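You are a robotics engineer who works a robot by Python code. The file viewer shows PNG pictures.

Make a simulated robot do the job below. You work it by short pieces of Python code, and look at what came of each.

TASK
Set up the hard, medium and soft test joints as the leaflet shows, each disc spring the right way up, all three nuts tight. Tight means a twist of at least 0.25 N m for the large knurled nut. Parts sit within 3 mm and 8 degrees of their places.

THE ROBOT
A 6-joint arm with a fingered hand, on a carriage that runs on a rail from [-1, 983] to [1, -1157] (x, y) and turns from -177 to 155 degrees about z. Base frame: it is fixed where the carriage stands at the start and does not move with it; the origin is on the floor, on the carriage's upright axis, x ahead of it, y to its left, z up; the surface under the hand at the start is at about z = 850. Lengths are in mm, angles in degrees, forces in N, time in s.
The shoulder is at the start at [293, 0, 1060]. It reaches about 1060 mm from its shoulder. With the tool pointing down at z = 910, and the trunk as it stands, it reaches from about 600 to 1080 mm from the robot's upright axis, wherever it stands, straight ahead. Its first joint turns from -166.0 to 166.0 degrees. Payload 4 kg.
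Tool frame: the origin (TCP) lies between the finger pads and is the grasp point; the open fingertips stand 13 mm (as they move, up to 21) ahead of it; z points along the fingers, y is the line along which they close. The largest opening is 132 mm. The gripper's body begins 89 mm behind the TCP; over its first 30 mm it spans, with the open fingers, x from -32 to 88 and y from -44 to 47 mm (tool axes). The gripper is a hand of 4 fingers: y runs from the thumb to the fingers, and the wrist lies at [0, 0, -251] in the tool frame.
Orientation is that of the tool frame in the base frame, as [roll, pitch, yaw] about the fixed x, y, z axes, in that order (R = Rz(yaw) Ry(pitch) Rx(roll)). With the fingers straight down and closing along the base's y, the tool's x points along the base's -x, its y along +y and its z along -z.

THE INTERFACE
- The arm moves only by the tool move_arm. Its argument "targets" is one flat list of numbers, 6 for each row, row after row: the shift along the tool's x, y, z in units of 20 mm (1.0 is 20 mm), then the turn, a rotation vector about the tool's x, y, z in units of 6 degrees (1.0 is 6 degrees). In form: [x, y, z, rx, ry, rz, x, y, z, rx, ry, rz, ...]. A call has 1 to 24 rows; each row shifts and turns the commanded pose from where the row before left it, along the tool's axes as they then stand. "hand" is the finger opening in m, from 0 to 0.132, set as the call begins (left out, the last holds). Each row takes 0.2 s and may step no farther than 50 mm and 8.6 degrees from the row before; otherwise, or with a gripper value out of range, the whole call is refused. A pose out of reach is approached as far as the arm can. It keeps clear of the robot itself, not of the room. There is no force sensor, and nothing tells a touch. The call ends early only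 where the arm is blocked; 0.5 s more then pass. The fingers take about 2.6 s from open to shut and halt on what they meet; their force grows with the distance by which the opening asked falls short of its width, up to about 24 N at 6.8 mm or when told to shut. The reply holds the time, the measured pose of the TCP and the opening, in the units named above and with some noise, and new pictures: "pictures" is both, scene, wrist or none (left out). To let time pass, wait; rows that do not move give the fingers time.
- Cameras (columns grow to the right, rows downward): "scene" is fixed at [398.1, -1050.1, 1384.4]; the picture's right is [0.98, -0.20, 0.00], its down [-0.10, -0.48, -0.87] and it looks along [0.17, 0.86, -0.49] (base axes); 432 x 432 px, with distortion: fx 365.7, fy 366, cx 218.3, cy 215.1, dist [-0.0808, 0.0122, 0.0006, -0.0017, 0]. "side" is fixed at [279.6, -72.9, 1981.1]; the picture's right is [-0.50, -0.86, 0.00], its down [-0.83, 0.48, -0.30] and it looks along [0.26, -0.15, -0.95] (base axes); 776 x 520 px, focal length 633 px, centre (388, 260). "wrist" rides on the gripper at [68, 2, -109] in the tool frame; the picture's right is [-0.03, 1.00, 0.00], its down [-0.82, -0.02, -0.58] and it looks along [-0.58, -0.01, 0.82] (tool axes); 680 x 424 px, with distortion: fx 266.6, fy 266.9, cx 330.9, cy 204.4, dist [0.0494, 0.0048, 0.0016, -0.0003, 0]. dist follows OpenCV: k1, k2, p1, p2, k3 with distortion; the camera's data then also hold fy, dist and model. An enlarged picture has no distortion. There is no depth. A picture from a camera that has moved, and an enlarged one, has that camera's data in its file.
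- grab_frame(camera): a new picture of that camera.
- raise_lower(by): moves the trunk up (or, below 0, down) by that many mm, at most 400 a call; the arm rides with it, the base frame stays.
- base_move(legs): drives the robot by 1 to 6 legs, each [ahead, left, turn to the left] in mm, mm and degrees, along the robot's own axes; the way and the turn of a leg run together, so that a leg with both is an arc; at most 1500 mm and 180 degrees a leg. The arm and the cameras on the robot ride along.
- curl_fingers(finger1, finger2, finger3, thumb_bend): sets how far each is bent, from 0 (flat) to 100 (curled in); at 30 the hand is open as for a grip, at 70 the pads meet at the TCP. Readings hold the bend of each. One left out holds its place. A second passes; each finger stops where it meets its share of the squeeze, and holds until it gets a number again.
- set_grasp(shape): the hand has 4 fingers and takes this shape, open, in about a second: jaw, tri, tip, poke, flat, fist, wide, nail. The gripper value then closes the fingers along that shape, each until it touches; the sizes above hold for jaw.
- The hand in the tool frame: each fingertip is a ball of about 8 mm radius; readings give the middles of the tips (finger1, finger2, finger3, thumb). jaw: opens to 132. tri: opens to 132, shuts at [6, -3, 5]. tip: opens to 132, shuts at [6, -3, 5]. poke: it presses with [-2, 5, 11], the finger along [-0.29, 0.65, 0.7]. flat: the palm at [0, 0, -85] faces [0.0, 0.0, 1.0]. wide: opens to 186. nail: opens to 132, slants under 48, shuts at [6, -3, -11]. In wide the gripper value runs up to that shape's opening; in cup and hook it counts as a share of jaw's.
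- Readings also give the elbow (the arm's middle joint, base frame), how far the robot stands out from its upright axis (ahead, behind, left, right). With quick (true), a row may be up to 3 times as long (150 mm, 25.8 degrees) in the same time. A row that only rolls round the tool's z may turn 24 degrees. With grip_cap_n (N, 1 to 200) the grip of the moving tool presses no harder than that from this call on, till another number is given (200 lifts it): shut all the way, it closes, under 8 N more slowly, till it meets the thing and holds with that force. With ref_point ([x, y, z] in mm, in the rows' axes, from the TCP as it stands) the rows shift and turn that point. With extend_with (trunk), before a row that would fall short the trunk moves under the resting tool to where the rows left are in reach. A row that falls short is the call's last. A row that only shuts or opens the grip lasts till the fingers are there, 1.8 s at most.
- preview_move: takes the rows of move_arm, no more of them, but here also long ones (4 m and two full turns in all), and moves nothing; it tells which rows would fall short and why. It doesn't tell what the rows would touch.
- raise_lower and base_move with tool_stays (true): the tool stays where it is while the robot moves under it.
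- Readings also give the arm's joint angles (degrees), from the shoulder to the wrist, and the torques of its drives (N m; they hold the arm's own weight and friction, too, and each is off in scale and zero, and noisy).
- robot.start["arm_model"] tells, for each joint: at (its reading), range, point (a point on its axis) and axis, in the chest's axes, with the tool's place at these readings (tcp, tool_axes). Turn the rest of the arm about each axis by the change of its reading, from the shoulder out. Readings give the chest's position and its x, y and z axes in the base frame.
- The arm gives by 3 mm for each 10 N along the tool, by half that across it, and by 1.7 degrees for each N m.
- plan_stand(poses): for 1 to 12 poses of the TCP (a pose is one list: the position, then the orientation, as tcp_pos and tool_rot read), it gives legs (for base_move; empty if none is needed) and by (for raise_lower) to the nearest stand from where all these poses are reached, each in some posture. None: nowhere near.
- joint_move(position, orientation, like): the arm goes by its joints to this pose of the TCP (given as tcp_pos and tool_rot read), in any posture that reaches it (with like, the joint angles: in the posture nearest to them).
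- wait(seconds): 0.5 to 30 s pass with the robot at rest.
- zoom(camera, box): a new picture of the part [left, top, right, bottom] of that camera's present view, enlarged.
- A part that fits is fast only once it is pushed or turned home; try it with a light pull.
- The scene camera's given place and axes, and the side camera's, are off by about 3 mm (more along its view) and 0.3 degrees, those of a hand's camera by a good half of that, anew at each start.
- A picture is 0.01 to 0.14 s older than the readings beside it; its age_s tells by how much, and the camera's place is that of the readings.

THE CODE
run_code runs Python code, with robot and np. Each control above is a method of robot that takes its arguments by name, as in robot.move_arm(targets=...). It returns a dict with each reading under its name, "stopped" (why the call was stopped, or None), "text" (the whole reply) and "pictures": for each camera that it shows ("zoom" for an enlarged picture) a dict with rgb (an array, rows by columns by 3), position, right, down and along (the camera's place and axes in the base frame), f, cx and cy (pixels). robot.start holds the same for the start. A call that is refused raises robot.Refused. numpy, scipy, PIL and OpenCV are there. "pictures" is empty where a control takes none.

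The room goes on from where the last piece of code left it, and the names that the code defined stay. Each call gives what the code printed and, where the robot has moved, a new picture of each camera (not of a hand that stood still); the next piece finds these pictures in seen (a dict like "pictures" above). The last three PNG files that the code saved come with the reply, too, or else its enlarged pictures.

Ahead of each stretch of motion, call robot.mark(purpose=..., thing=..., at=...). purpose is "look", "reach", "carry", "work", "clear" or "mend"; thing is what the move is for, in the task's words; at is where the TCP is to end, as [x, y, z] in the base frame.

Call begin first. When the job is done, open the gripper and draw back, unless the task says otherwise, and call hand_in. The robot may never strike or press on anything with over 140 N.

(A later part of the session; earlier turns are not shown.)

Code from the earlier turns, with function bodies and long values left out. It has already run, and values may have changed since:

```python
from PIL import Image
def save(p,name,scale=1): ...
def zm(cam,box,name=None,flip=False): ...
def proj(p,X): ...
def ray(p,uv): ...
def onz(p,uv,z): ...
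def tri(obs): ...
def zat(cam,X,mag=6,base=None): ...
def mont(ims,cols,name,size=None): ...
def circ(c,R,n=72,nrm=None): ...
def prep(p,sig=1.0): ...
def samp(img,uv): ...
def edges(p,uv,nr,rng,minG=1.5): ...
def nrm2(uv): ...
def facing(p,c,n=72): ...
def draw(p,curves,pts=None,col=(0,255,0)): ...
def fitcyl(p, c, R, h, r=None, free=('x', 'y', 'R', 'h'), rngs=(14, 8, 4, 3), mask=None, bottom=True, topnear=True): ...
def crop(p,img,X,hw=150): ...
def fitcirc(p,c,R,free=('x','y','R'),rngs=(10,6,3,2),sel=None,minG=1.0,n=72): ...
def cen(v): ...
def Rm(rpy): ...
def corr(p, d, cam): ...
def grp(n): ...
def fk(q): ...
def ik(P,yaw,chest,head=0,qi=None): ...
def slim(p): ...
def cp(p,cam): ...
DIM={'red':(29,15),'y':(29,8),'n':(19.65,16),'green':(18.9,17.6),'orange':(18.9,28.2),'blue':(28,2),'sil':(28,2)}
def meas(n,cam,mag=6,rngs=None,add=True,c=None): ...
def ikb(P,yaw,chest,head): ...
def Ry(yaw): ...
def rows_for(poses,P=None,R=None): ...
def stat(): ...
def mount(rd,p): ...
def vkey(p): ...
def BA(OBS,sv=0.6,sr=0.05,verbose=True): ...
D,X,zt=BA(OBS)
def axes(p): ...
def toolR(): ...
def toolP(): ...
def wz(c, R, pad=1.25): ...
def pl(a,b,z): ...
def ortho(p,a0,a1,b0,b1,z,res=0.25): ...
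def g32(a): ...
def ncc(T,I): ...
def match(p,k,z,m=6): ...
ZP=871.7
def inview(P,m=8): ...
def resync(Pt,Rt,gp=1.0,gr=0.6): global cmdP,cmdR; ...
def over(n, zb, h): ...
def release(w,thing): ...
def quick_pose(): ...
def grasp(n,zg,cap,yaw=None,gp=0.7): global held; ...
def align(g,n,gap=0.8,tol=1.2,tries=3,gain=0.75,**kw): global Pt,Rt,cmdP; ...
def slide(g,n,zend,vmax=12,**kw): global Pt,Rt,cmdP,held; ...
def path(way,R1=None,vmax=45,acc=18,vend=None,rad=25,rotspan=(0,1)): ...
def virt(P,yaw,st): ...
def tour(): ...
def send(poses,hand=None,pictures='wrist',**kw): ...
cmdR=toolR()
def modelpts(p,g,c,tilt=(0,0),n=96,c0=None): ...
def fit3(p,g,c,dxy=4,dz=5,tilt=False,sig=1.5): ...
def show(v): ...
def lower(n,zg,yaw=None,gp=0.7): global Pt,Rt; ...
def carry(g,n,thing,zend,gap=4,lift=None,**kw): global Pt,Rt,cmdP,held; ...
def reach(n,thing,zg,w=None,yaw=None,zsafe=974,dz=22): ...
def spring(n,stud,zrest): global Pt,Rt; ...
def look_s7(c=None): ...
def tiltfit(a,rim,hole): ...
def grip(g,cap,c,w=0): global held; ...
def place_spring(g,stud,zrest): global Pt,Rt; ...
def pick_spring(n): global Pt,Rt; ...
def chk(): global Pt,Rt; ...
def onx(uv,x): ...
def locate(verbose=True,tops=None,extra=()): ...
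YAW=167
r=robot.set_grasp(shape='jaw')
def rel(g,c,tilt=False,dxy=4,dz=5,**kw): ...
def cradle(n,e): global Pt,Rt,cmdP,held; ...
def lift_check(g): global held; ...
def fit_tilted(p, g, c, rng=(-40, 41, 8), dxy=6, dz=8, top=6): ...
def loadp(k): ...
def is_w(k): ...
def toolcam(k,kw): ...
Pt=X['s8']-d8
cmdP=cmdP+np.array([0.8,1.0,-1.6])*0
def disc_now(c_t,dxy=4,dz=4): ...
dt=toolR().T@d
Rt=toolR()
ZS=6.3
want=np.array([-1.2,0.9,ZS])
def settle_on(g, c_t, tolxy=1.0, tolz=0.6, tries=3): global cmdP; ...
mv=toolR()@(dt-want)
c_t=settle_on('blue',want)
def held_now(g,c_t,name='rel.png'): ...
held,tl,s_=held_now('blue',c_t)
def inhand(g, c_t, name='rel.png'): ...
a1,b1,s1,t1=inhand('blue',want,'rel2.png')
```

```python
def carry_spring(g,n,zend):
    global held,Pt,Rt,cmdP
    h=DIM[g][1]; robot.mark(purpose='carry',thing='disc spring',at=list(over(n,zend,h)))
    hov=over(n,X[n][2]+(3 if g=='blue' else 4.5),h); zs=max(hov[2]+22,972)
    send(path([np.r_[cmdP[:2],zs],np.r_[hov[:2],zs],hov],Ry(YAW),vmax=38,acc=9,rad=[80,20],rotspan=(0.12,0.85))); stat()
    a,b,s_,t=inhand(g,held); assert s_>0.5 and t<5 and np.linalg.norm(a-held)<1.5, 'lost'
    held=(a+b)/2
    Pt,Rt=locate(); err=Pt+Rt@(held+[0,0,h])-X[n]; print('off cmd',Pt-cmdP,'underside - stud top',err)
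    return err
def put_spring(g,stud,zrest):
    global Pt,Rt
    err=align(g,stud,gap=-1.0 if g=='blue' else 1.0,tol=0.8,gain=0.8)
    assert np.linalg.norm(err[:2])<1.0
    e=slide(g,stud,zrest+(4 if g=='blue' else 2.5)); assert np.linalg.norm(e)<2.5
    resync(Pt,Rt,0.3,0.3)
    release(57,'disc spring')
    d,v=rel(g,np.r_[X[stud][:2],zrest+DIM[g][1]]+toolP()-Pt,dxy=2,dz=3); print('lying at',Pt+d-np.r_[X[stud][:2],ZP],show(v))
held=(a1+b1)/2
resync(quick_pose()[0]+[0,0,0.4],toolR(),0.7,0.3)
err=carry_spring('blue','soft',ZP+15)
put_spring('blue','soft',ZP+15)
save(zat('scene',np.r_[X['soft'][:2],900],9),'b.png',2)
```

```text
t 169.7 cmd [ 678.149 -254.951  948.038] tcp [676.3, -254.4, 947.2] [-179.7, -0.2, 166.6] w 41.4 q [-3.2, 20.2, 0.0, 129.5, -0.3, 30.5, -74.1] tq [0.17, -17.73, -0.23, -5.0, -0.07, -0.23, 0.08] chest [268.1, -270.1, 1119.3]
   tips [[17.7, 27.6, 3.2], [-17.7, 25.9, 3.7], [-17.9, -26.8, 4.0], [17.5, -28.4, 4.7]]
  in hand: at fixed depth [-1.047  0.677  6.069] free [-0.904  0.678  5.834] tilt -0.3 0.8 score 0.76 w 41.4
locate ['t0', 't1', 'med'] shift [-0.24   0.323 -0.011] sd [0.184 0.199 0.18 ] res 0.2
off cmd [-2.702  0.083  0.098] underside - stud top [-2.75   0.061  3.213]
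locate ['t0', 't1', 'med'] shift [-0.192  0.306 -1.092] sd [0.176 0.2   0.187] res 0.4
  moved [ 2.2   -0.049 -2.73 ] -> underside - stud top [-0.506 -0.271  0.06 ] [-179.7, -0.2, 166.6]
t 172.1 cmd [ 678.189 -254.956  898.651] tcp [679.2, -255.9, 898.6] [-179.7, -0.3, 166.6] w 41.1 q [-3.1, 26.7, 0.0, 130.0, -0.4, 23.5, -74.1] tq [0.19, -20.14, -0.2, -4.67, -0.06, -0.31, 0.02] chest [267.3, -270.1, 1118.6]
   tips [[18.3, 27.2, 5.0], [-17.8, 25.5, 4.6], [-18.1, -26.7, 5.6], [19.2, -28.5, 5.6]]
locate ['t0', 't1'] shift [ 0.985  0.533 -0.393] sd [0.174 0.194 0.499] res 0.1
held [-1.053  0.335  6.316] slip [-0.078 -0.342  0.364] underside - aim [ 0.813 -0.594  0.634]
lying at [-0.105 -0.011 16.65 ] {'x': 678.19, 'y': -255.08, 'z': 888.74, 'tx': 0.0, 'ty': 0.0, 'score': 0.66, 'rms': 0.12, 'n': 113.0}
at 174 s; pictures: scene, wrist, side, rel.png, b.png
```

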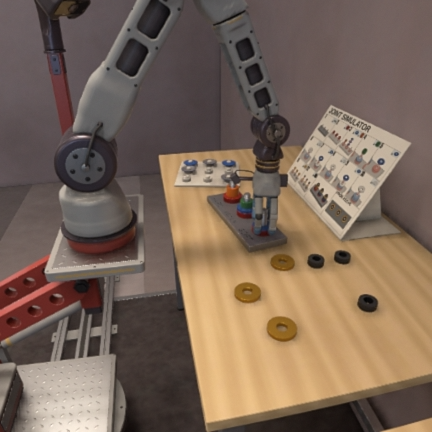

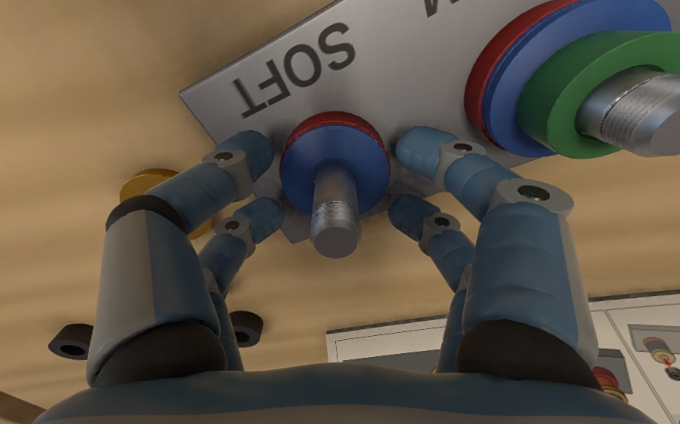

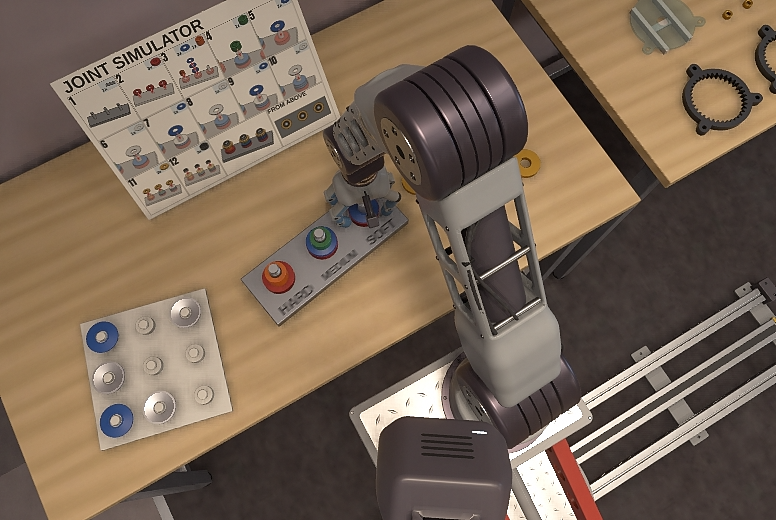

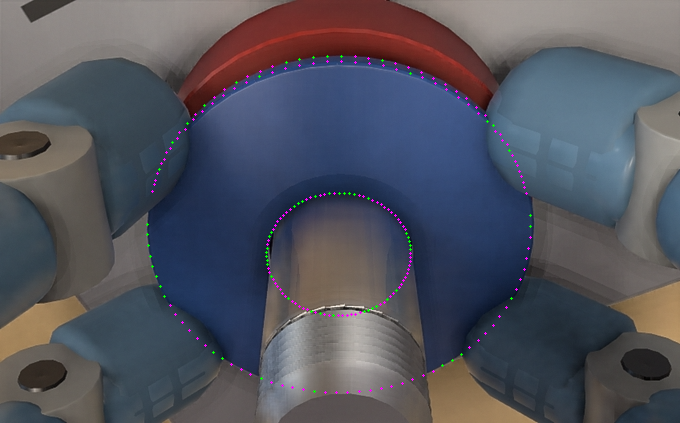

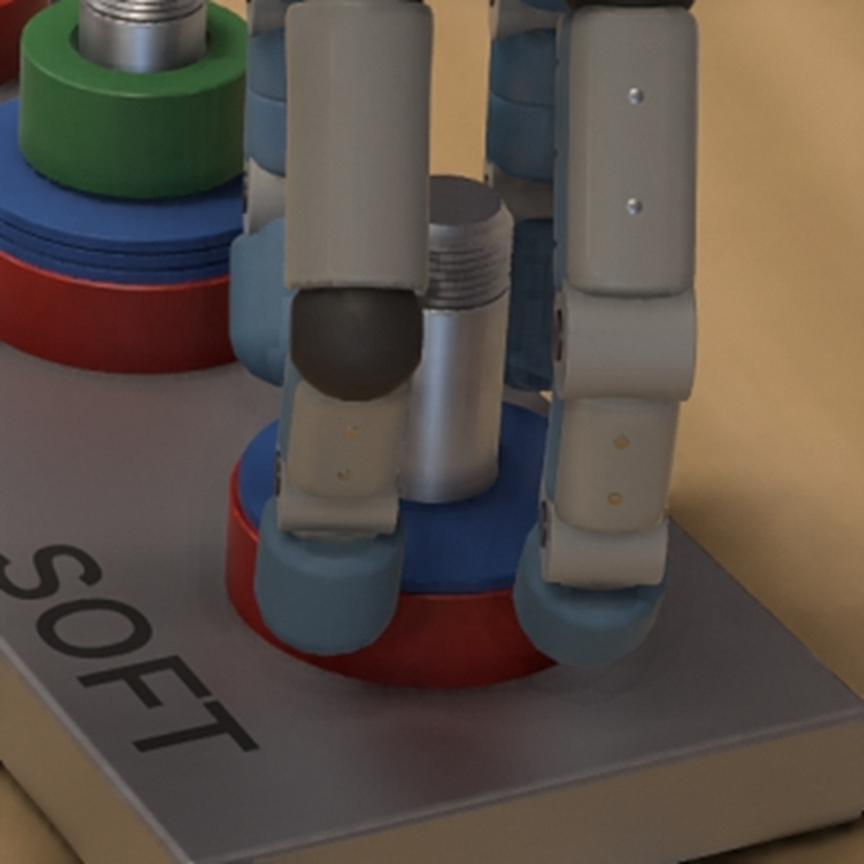

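```python
import inspect
n='s8'; g='sil'; ZS=6.3; want=np.array([-1.2,0.9,6.3])
Pt,Rt=reach(n,'disc spring',X[n][2]+ZS,w=57)
e=lower(n,X[n][2]+ZS)
```

```text
t 177.0 cmd [669.809 116.126 902.5  ] tcp [669.5, 116.2, 902.8] [180.0, -0.1, 166.8] w 57.2 q [-44.8, 38.5, 0.0, 103.6, -0.1, 37.9, -33.0] tq [0.21, -24.66, -0.08, -6.39, 0.09, -0.22, -0.01] chest [267.2, -270.2, 1118.7]
   tips [[19.0, 36.4, 4.5], [-18.3, 36.1, 5.1], [-18.6, -36.1, 4.9], [19.2, -37.7, 4.9]]
by part [1.067 0.148 1.14 ] by readings [0.192 0.195 0.517] {'x': 670.71, 'y': 116.92, 'z': 873.79, 'tx': -0.0, 'ty': 0.0, 'score': 0.6, 'rms': 0.09, 'n': 123.0}
at grip: part in tool axes [-1.168  0.515  5.247] tcp-aim [ 0.017  0.403 -1.053] {'x': 670.41, 'y': 116.13, 'z': 873.41, 'tx': -0.0, 'ty': 0.0, 'score': 0.62, 'rms': 0.13, 'n': 157.0}
at 178 s; pictures: scene, wrist, side, rel.png
```

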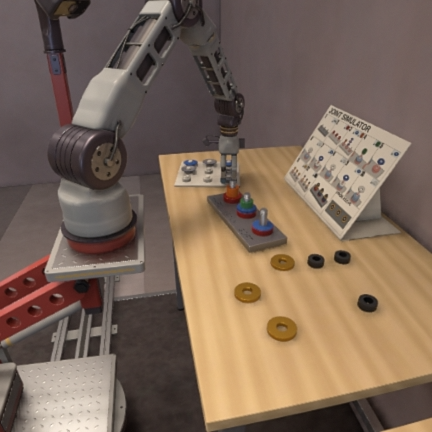

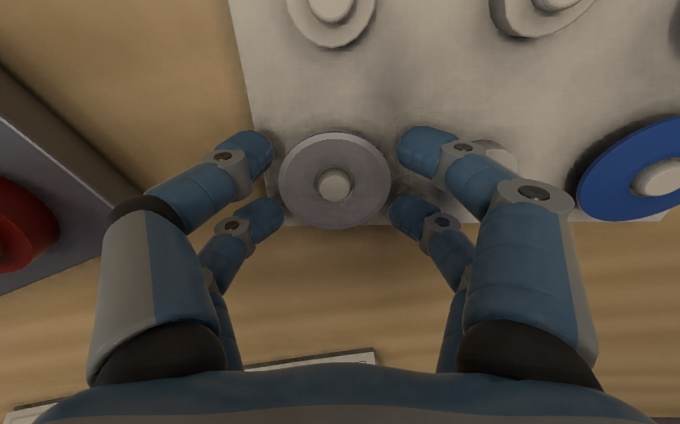

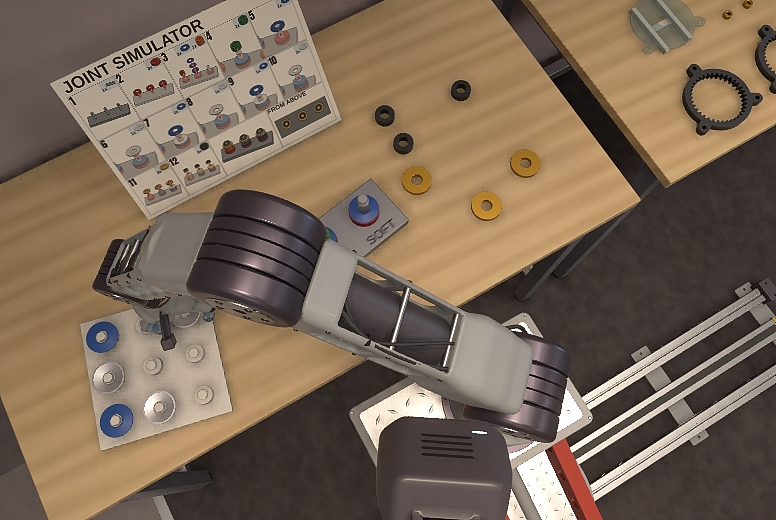

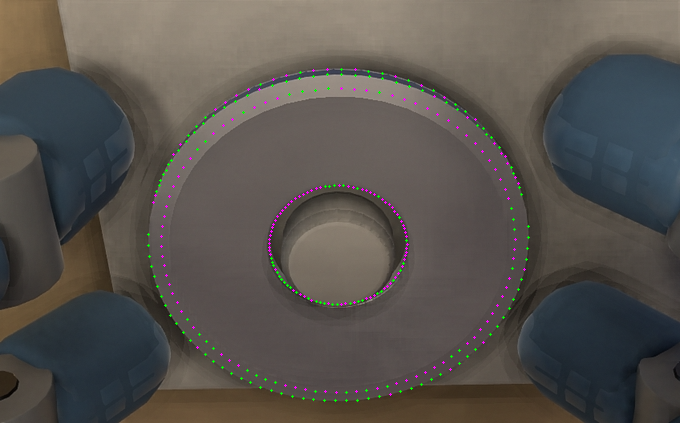

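```python
c_t=settle_on(g,want)
```

```text
part in hand [-1.173  0.524  5.229] 0.62
  part in hand [-1.296  0.557  6.205] 0.62
at 179 s; pictures: scene, wrist, side, rel.png
```

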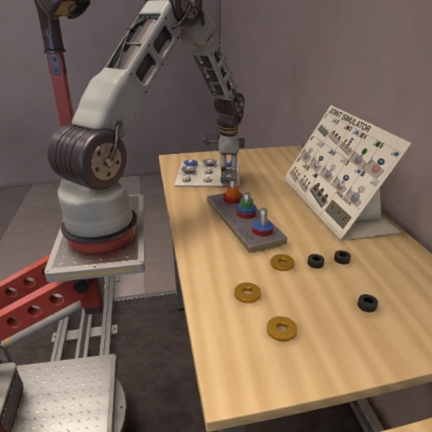

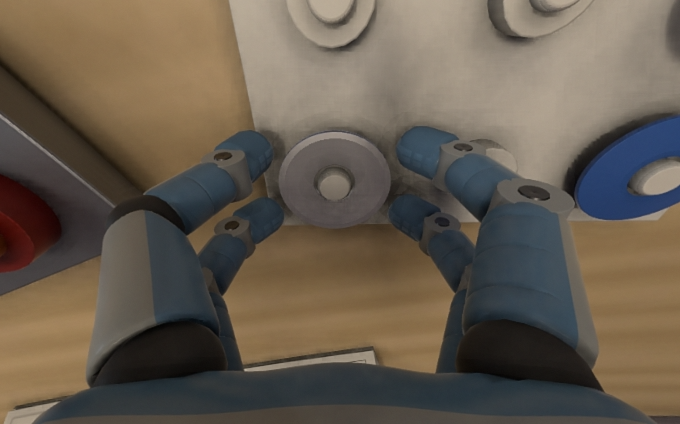

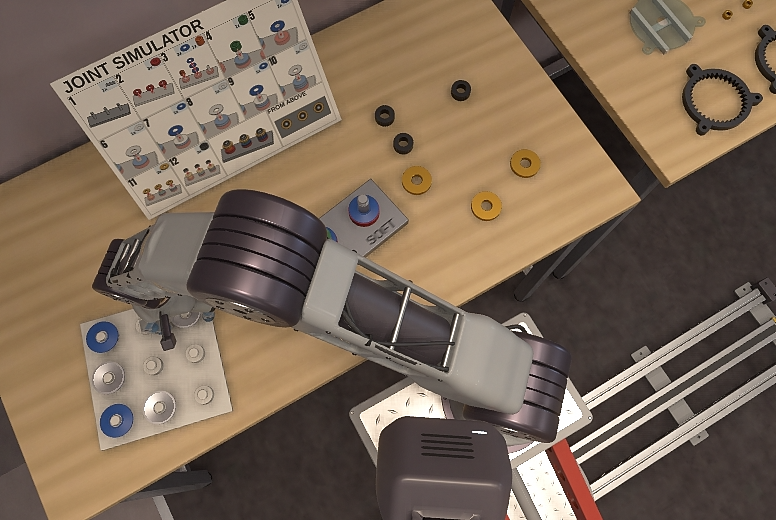

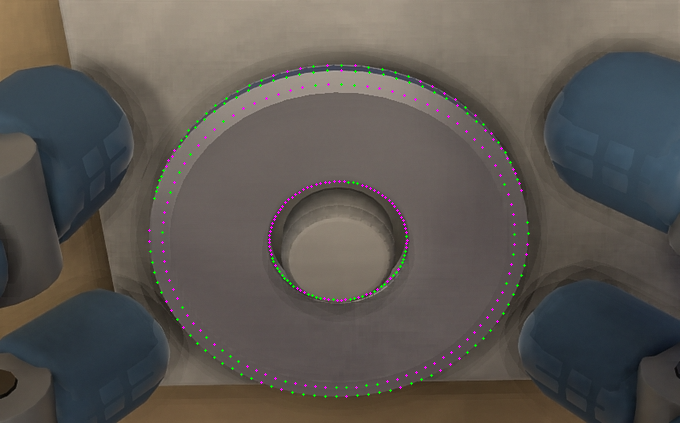

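```python
send([(cmdP.copy(),cmdR)],hand=37,grip_cap_n=7.5); stat()
a0,b0,s0,t0=inhand(g,want)
```

```text
t 180.0 cmd [669.724 115.857 881.357] tcp [667.9, 116.1, 880.6] [180.0, -0.1, 166.8] w 41.3 q [-44.9, 40.7, 0.0, 104.0, -0.1, 35.4, -32.9] tq [0.38, -25.16, -0.11, -6.03, 0.05, -0.2, -0.04] chest [267.2, -270.2, 1118.7]
   tips [[17.9, 27.2, 4.9], [-17.7, 27.9, 4.9], [-17.7, -28.5, 5.5], [18.7, -26.8, 4.9]]
  in hand: at fixed depth [-1.52   0.965  6.3  ] free [-1.441  0.963  6.167] tilt -0.0 0.1 score 0.55 w 41.3
at 180 s; pictures: scene, wrist, side, rel.png
```

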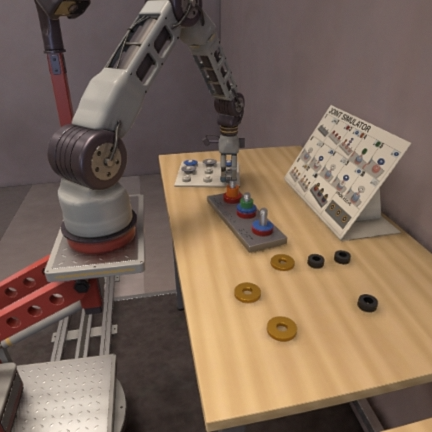

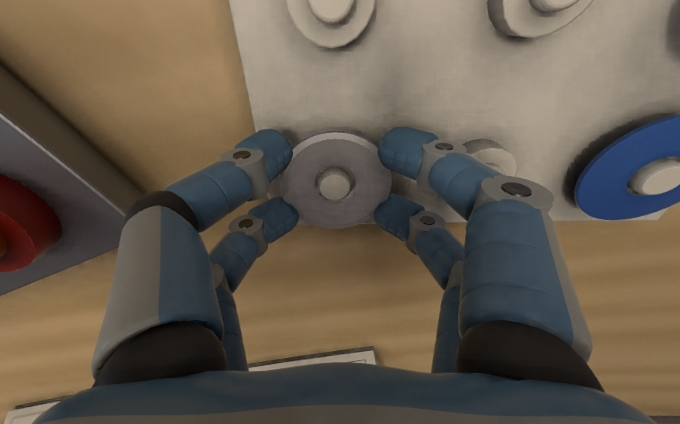

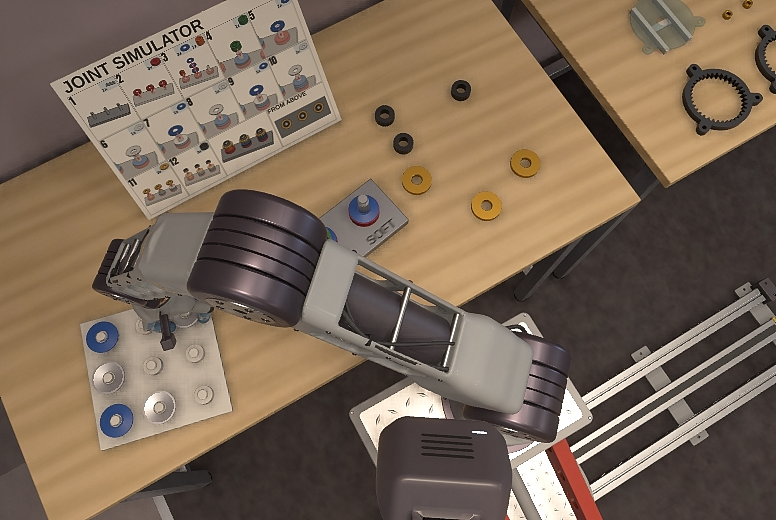

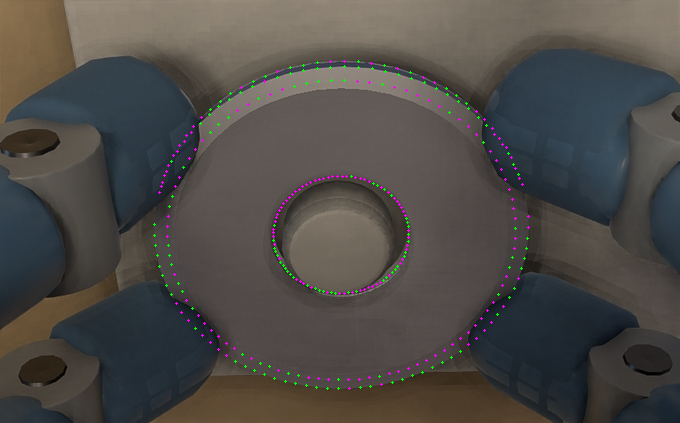

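```python
zrest=ZP+19.85
def carry_spring(g,n,zend):
    global held,Pt,Rt,cmdP
    h=DIM[g][1]; robot.mark(purpose='carry',thing='disc spring',at=list(over(n,zend,h)))
    hov=over(n,X[n][2]+(3 if g=='blue' else 3.0),h); zs=max(hov[2]+22,972)
    send(path([np.r_[cmdP[:2],zs],np.r_[hov[:2],zs],hov],Ry(YAW),vmax=38,acc=9,rad=[80,20],rotspan=(0.12,0.85))); stat()
    a,b,s_,t=inhand(g,held); assert s_>(0.5 if g=='blue' else 0.4) and t<5 and np.linalg.norm(a-held)<1.5, 'lost'
    held=(a+b)/2
    Pt,Rt=locate(); err=Pt+Rt@(held+[0,0,h])-X[n]; print('off cmd',Pt-cmdP,'underside - stud top',err)
    return err
held=(a0+b0)/2
robot.mark(purpose='carry',thing='disc spring',at=list(over('soft',zrest,DIM[g][1])))
send([(cmdP+[0,0,z],cmdR) for z in (1.5,4,7.5,11)])
a1,b1,s1,t1=inhand(g,want)
assert s1>0.4 and t1<3 and np.linalg.norm(a1-a0)<1.2
held=(a1+b1)/2
resync(quick_pose()[0]+[0,0,0.4],toolR(),0.7,0.3)
err=carry_spring(g,'soft',zrest)
```

```text
in hand: at fixed depth [-1.487  0.925  6.3  ] free [-1.433  0.954  6.208] tilt 0.2 0.0 score 0.53 w 40.9
t 185.0 cmd [ 677.657 -255.103  951.074] tcp [677.5, -253.6, 950.6] [180.0, -0.1, 166.8] w 40.9 q [-3.1, 19.9, 0.0, 129.0, -0.1, 31.1, -74.7] tq [0.69, -17.66, -0.27, -5.19, -0.01, -0.19, 0.04] chest [267.2, -270.2, 1118.7]
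   tips [[17.9, 27.2, 4.9], [-17.7, 27.9, 4.9], [-17.7, -28.5, 5.5], [18.7, -26.8, 4.9]]
  in hand: at fixed depth [-1.724  1.095  6.254] free [-1.401  1.094  5.726] tilt 0.2 -0.1 score 0.58 w 40.9
locate ['t0', 't1', 'med'] shift [0.202 0.258 0.691] sd [0.229 0.244 0.199] res 0.7
off cmd [ 0.799 -0.155  1.127] underside - stud top [ 0.952 -0.039  4.393]
at 185 s; pictures: scene, wrist, side, rel.png
```

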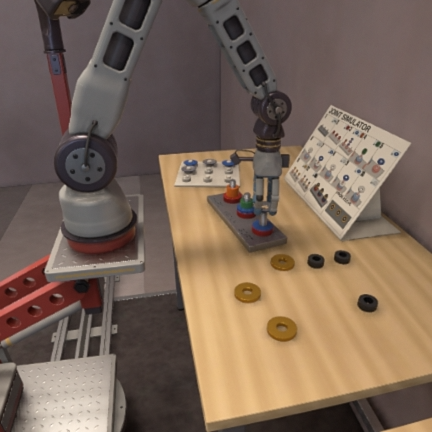

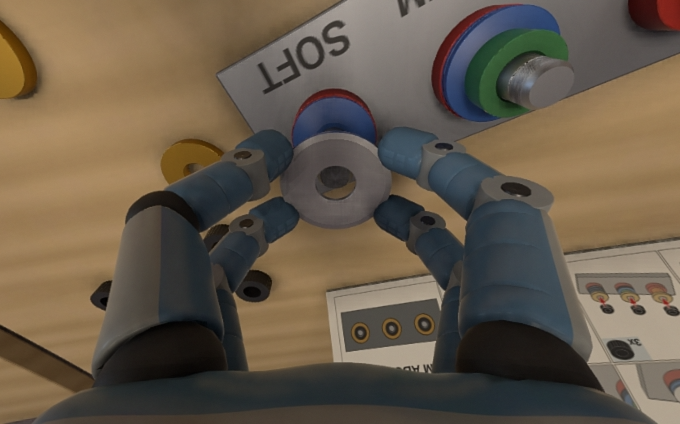

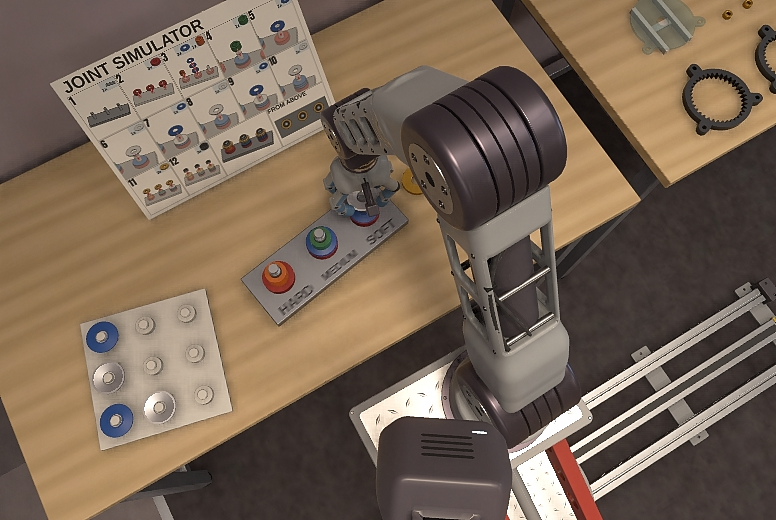

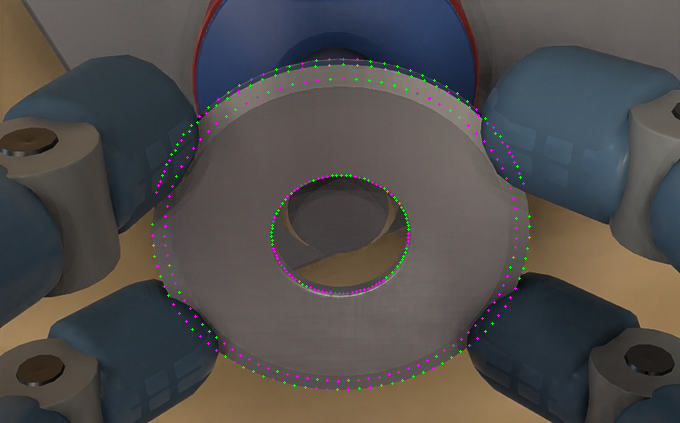

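```python
put_spring(g,'soft',zrest)
```

```text
locate ['t0', 't1'] shift [ 0.024  0.115 -0.796] sd [0.212 0.22  0.569] res 0.2
  moved [-0.762  0.031 -2.714] -> underside - stud top [0.154 0.245 1.933] [180.0, 0.0, 166.8]
t 187.8 cmd [ 677.523 -255.231  904.89 ] tcp [676.6, -254.9, 904.9] [180.0, -0.1, 166.8] w 41.0 q [-3.0, 25.7, 0.0, 130.4, -0.1, 23.8, -74.7] tq [0.7, -18.82, 0.01, -3.83, -0.05, 0.15, 0.01] chest [267.2, -270.2, 1118.7]
   tips [[18.0, 28.2, 5.3], [-17.7, 27.9, 4.9], [-17.7, -28.5, 5.5], [18.7, -26.8, 4.9]]
locate ['t0', 't1'] shift [-0.316  0.173 -0.053] sd [0.179 0.193 0.511] res 0.2
held [-1.567  1.528  5.942] slip [-0.004  0.433 -0.048] underside - aim [-0.41  -0.067  0.684]
lying at [-0.221 -0.138 25.022] {'x': 679.38, 'y': -254.82, 'z': 896.77, 'tx': -0.0, 'ty': 0.0, 'score': 0.56, 'rms': 0.13, 'n': 132.0}
at 189 s; pictures: scene, wrist, side, rel.png
```

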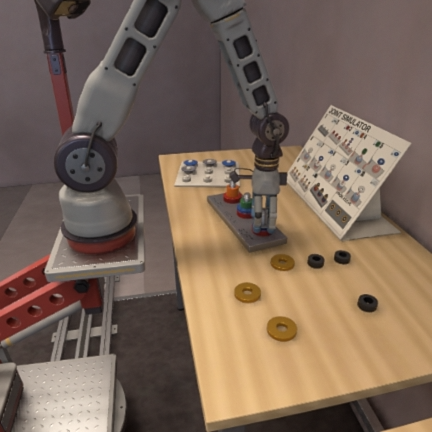

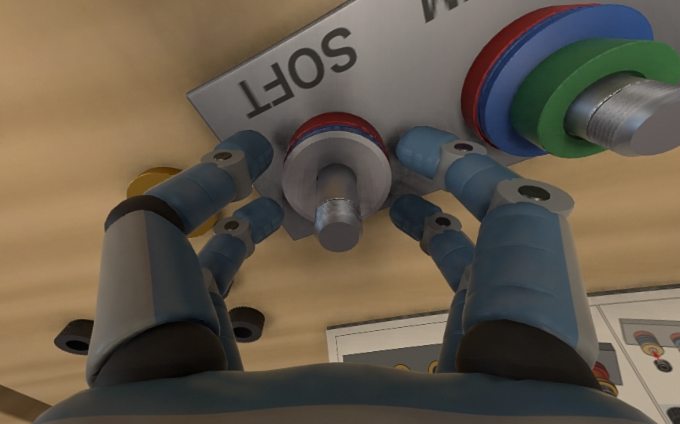

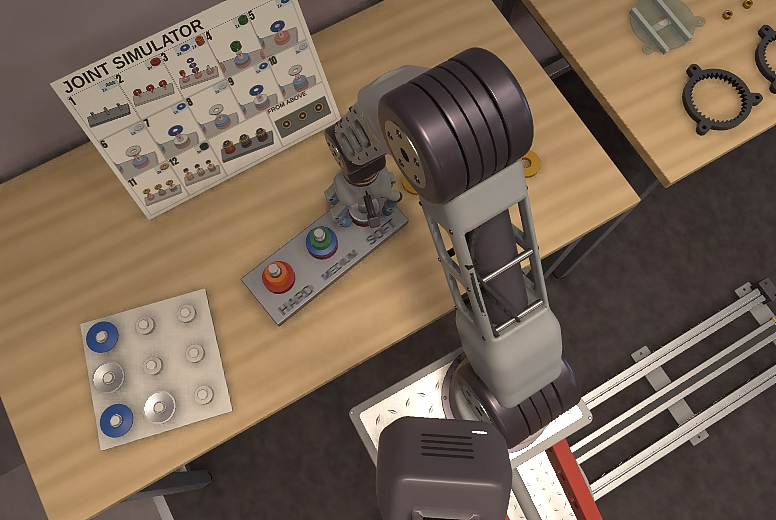

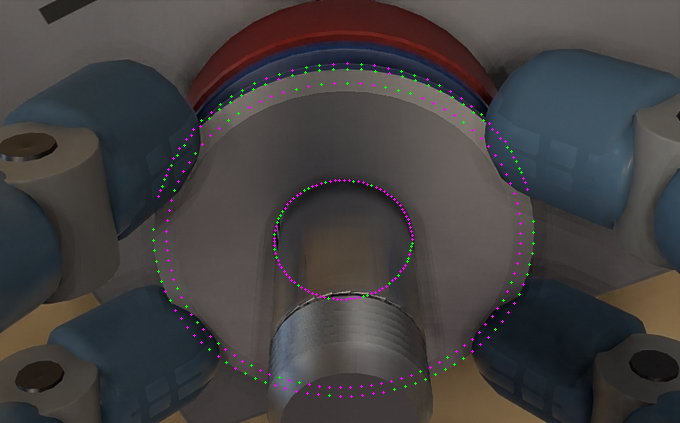

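```python
def fetch_open(n,g):
    global Pt,Rt,c_t
    Pt,Rt=reach(n,'disc spring',X[n][2]+ZS,w=57)
    e=lower(n,X[n][2]+ZS+0.5)
    c_t=settle_on(g,want)
    return c_t
n='s2'; g='blue'
c_t=fetch_open(n,g)
```

```text
t 193.3 cmd [703.714 262.194 898.262] tcp [703.4, 263.1, 897.4] [180.0, -0.1, 166.8] w 57.5 q [-51.8, 53.0, 0.0, 74.0, -0.1, 53.0, -26.0] tq [0.47, -30.82, -0.34, -7.42, -0.01, -0.26, 0.0] chest [267.1, -270.2, 1118.7]
   tips [[18.2, 35.5, 4.3], [-17.9, 37.2, 5.2], [-18.0, -35.5, 5.3], [18.6, -36.6, 4.2]]
by part [-1.199  0.443 -0.605] by readings [-0.427  0.295 -0.142] {'x': 705.65, 'y': 262.07, 'z': 871.14, 'tx': 0.0, 'ty': 0.0, 'score': 0.86, 'rms': 0.08, 'n': 181.0}
at grip: part in tool axes [-1.536  1.291  7.75 ] tcp-aim [-0.529 -0.269  0.948] {'x': 706.15, 'y': 261.92, 'z': 869.77, 'tx': -0.0, 'ty': 0.0, 'score': 0.86, 'rms': 0.09, 'n': 178.0}
  part in hand [-1.521  1.299  7.747] 0.86
  part in hand [-1.602  0.235  5.672] 0.86
  part in hand [-1.636  1.284  5.81 ] 0.86
at 196 s; pictures: scene, wrist, side, rel.png
```

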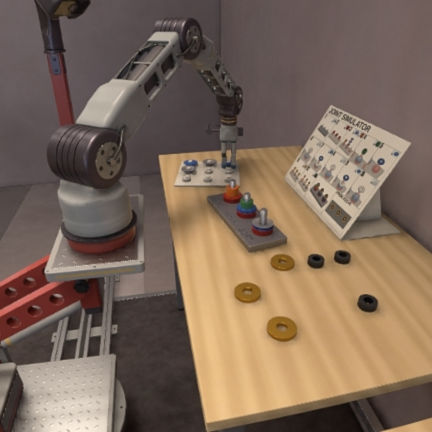

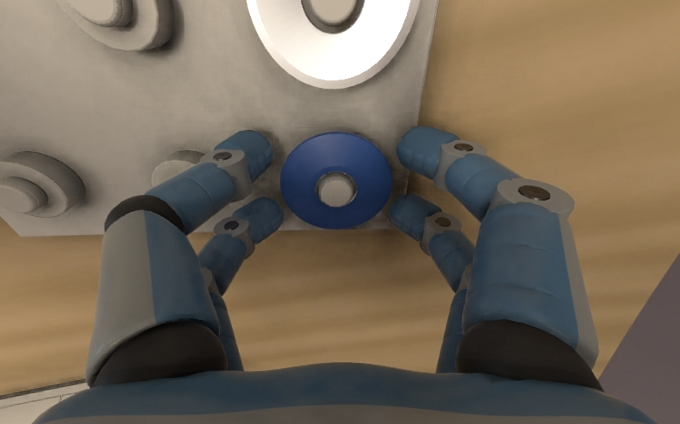

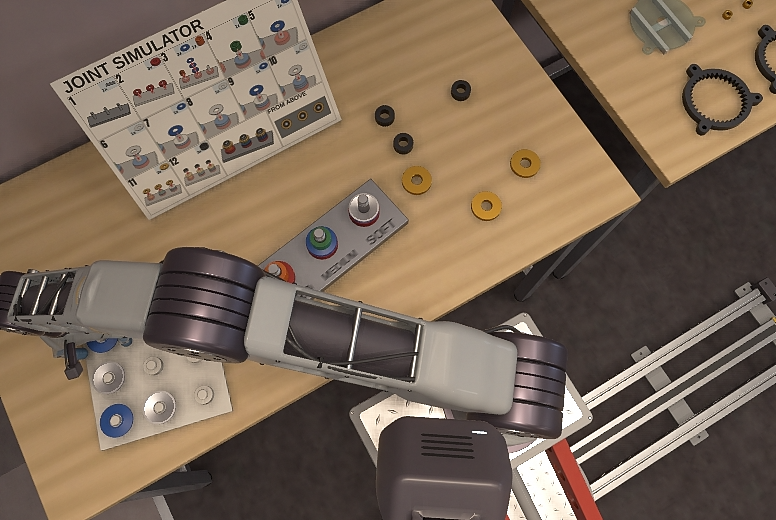

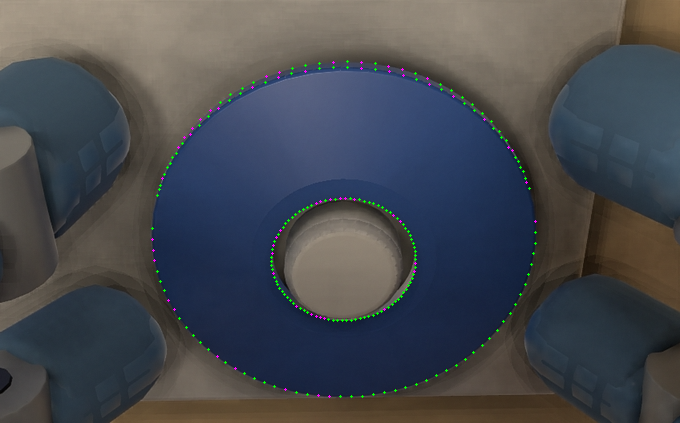

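```python
def take_and_carry(g,zrest):
    global held,a0,b0,a1,b1
    smin=0.5 if g=='blue' else 0.4
    send([(cmdP.copy(),cmdR)],hand=37,grip_cap_n=7.5); stat()
    a0,b0,s0,t0=inhand(g,want)
    assert s0>smin and t0<2.5 and 39.3<r['gripper_width']<42.5 and np.linalg.norm((a0-want)[:2])<1.6, 'grip'
    held=(a0+b0)/2
    robot.mark(purpose='carry',thing='disc spring',at=list(over('soft',zrest,DIM[g][1])))
    send([(cmdP+[0,0,z],cmdR) for z in (1.5,4,7.5,11)])
    a1,b1,s1,t1=inhand(g,want)
    assert s1>smin and t1<2.5 and np.linalg.norm(a1-a0)<1.0, 'lift'
    held=(a1+b1)/2
    resync(quick_pose()[0]+[0,0,0.4],toolR(),0.7,0.3)
    return carry_spring(g,'soft',zrest)
zrest=ZP+24.9
err=take_and_carry(g,zrest)
```

```text
t 196.7 cmd [704.199 261.875 876.106] tcp [703.0, 260.9, 875.5] [180.0, -0.1, 166.8] w 41.9 q [-51.7, 54.7, 0.0, 74.2, -0.1, 51.1, -26.1] tq [0.5, -30.86, 0.02, -7.24, 0.0, -0.19, -0.04] chest [267.2, -270.2, 1118.7]
   tips [[17.8, 29.0, 4.7], [-18.3, 29.7, 4.9], [-17.6, -28.0, 4.9], [18.8, -26.4, 4.3]]
  in hand: at fixed depth [-2.381  1.489  6.3  ] free [-2.833  1.366  6.895] tilt -0.7 0.5 score 0.76 w 41.9
  in hand: at fixed depth [-2.24   1.719  6.3  ] free [-1.683  1.714  5.395] tilt -0.1 0.2 score 0.77 w 40.6
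t 202.7 cmd [ 676.994 -255.746  947.817] tcp [677.2, -256.5, 947.4] [180.0, -0.1, 166.8] w 40.9 q [-2.9, 20.2, 0.0, 129.4, -0.1, 30.4, -74.9] tq [0.44, -17.22, -0.28, -4.93, 0.03, -0.18, -0.03] chest [267.2, -270.2, 1118.7]
   tips [[17.8, 29.0, 4.7], [-18.3, 29.7, 4.9], [-17.8, -27.4, 4.4], [18.4, -25.8, 5.1]]
  in hand: at fixed depth [-2.307  1.755  5.847] free [-1.636  1.745  4.763] tilt -0.2 -0.5 score 0.75 w 40.9
locate ['t0', 't1', 'med'] shift [-0.119  0.044 -0.317] sd [0.18  0.201 0.18 ] res 0.3
off cmd [ 0.233 -1.036  0.633] underside - stud top [ 0.27  -1.019  4.18 ]
at 203 s; pictures: scene, wrist, side, rel.png
```

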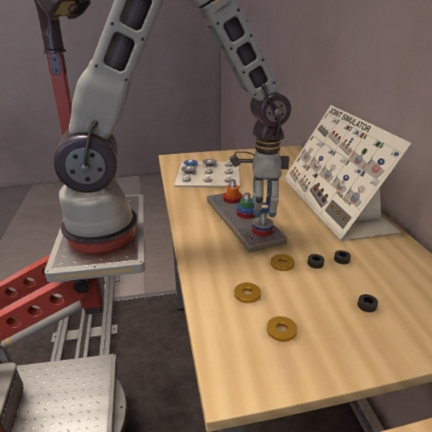

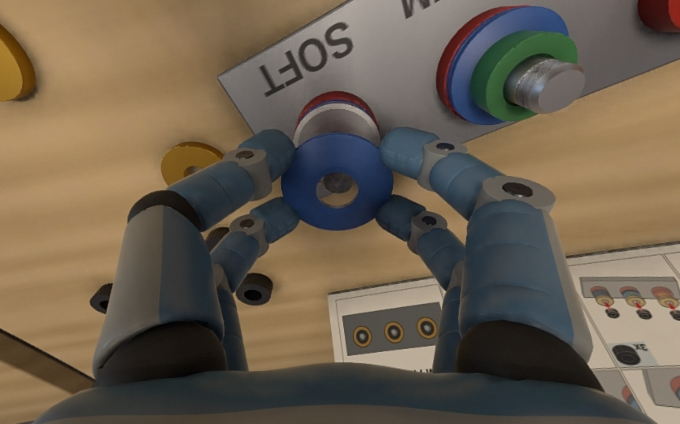

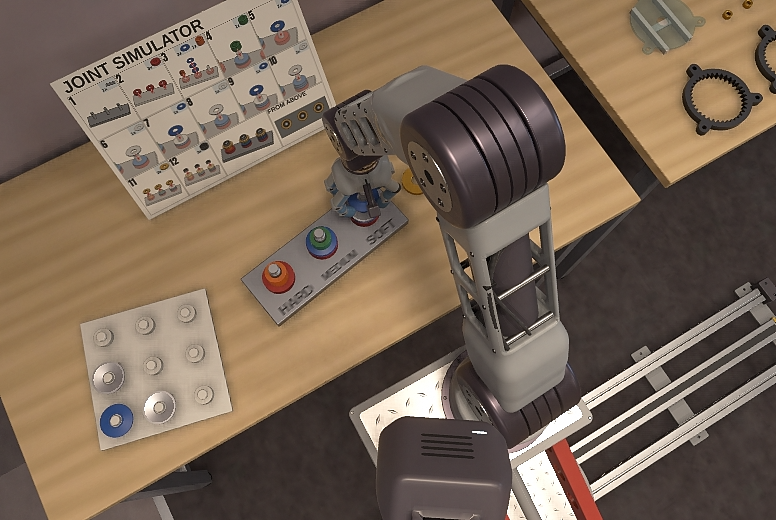

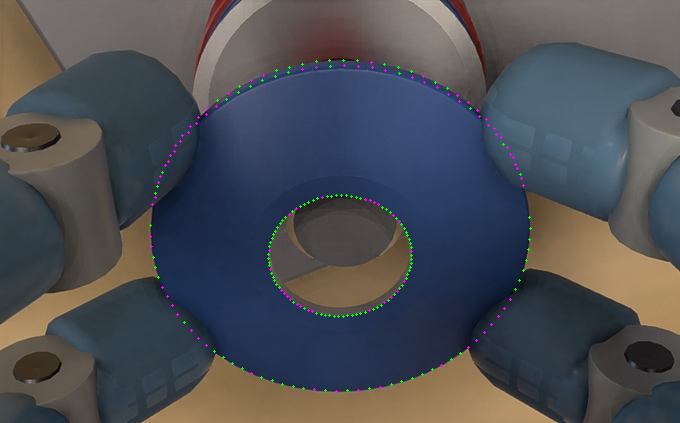

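```python
put_spring(g,'soft',zrest)
```

```text
locate ['t0', 't1', 'med'] shift [ 0.709  1.037 -0.692] sd [0.18  0.201 0.177] res 0.1
  moved [-0.216  0.815 -4.144] -> underside - stud top [-0.504  0.209 -0.176] [180.0, -0.1, 166.8]
t 205.5 cmd [ 676.977 -255.777  907.905] tcp [677.4, -255.3, 907.4] [180.0, -0.1, 166.8] w 40.5 q [-3.0, 25.4, 0.0, 130.4, -0.1, 24.2, -74.7] tq [0.43, -17.9, -0.46, -4.05, -0.04, -0.04, 0.03] chest [267.2, -270.2, 1118.7]
   tips [[17.8, 29.0, 4.7], [-18.3, 29.7, 4.9], [-17.8, -27.4, 4.4], [18.4, -25.8, 5.1]]
locate ['t0', 't1'] shift [-0.147 -1.044  0.046] sd [0.185 0.201 0.522] res 0.2
held [-1.916  1.787  5.067] slip [ 0.056  0.038 -0.238] underside - aim [-0.385 -0.022  0.163]
lying at [ 0.061 -0.089 27.076] {'x': 679.51, 'y': -253.54, 'z': 898.74, 'tx': -0.0, 'ty': 0.0, 'score': 0.64, 'rms': 0.24, 'n': 129.0}
at 207 s; pictures: scene, wrist, side, rel.png
```

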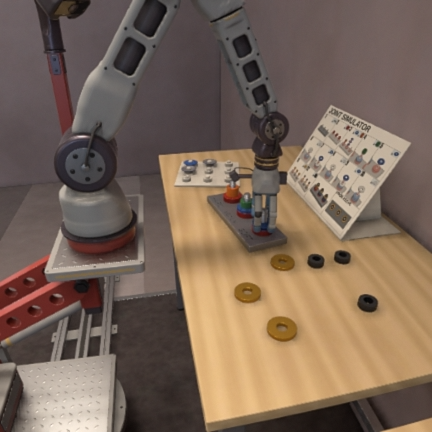

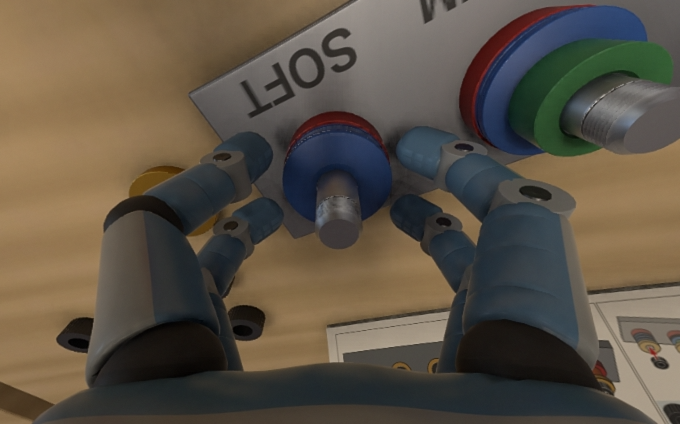

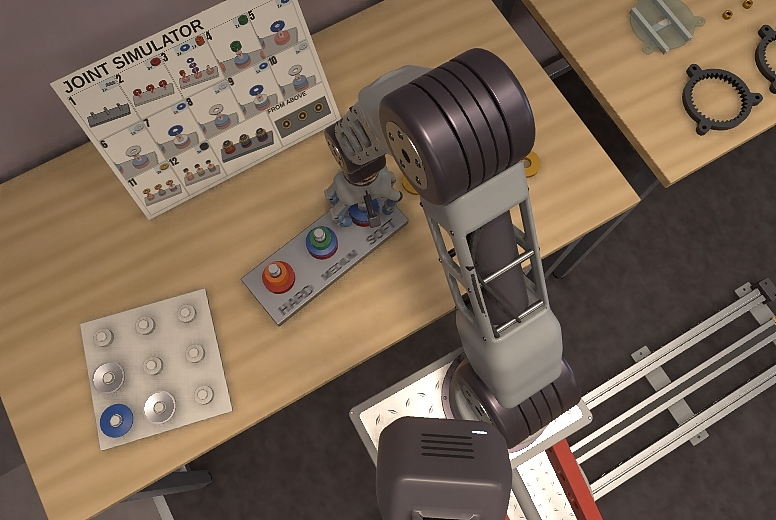

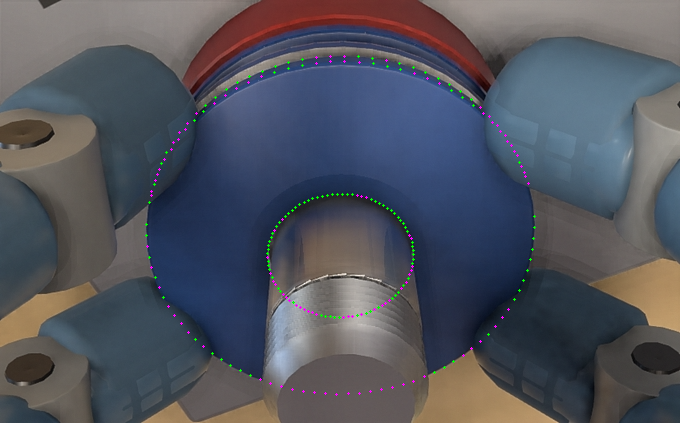

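```python
def fetch_open(n,g,bias=0.0):
    global Pt,Rt,c_t
    Pt,Rt=reach(n,'disc spring',X[n][2]+ZS,w=57)
    e=lower(n,X[n][2]+ZS+bias)
    c_t=settle_on(g,want)
    return c_t
n='s3'; g='sil'
c_t=fetch_open(n,g,0.2)
```

```text
t 211.1 cmd [540.715 222.661 902.5  ] tcp [540.7, 224.0, 900.6] [180.0, -0.1, 166.8] w 58.1 q [-62.2, 39.2, 0.0, 102.4, -0.1, 38.4, -15.6] tq [0.43, -25.09, -0.37, -5.93, -0.01, -0.27, 0.01] chest [267.1, -270.1, 1118.7]
   tips [[17.8, 35.2, 5.1], [-17.4, 36.9, 4.9], [-17.7, -35.9, 4.7], [17.9, -37.3, 5.5]]
by part [-0.851  0.891 -0.692] by readings [-0.545  1.536 -1.094] {'x': 541.77, 'y': 224.13, 'z': 874.6, 'tx': 0.0, 'ty': 0.0, 'score': 0.59, 'rms': 0.14, 'n': 149.0}
at grip: part in tool axes [-0.485  1.301  6.312] tcp-aim [ 0.493 -0.522 -0.189] {'x': 541.02, 'y': 223.79, 'z': 873.94, 'tx': -0.0, 'ty': 0.0, 'score': 0.6, 'rms': 0.14, 'n': 163.0}
  part in hand [-0.499  1.306  6.309] 0.6
at 212 s; pictures: scene, wrist, side, rel.png
```

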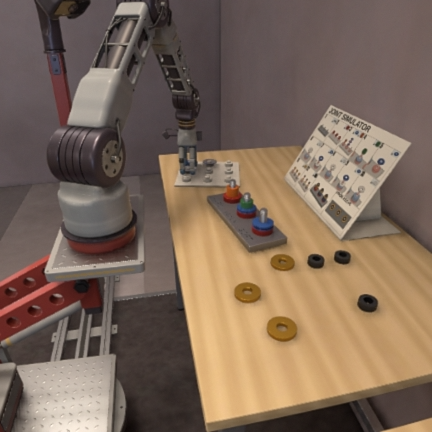

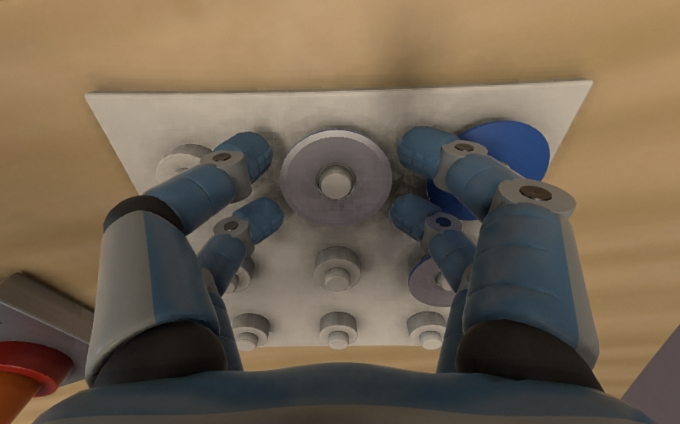

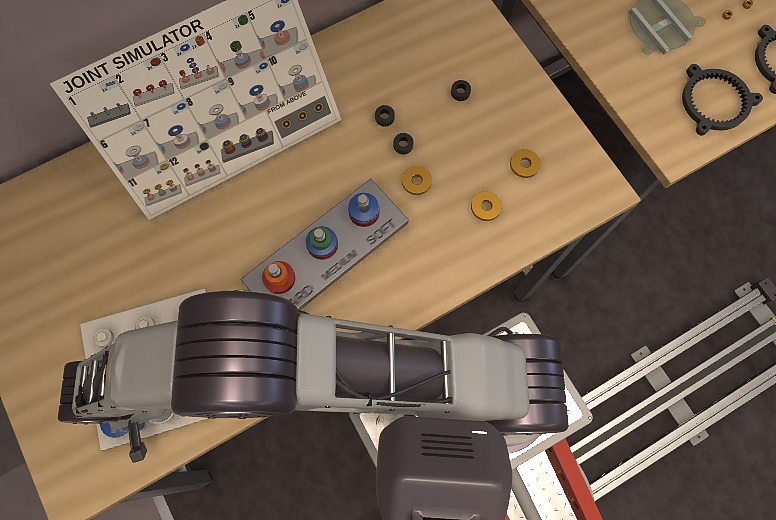

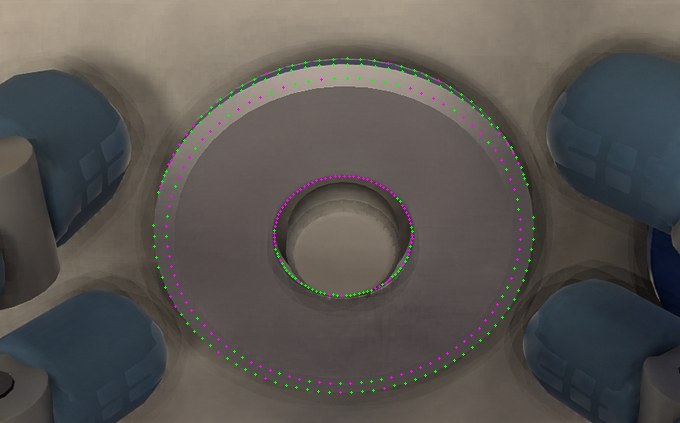

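```python
zrest=ZP+29.9
err=take_and_carry(g,zrest)
```

```text
t 213.4 cmd [540.715 222.661 880.7  ] tcp [540.3, 222.5, 879.1] [180.0, -0.1, 166.8] w 43.3 q [-62.0, 41.2, 0.0, 102.8, -0.1, 36.1, -15.8] tq [0.45, -25.64, -0.21, -5.75, 0.02, -0.2, 0.03] chest [267.2, -270.2, 1118.7]
   tips [[18.2, 28.8, 5.9], [-17.5, 28.1, 5.0], [-17.9, -27.8, 3.7], [18.0, -29.2, 4.9]]
  in hand: at fixed depth [-0.495  1.08   6.3  ] free [-0.657  1.078  6.558] tilt 0.2 0.2 score 0.57 w 43.3
Traceback (most recent call last):
  File "code106", line 2, in <module>
    err=take_and_carry(g,zrest)
  File "code103", line 6, in take_and_carry
    assert s0>smin and t0<2.5 and 39.3<r['gripper_width']<42.5 and np.linalg.norm((a0-want)[:2])<1.6, 'grip'
           ^^^^^^^^^^^^^^^^^^^^^^^^^^^^^^^^^^^^^^^^^^^^^^^^^^^^^^^^^^^^^^^^^^^^^^^^^^^^^^^^^^^^^^^^^
AssertionError: grip
at 213 s; pictures: scene, wrist, side, rel.png
```

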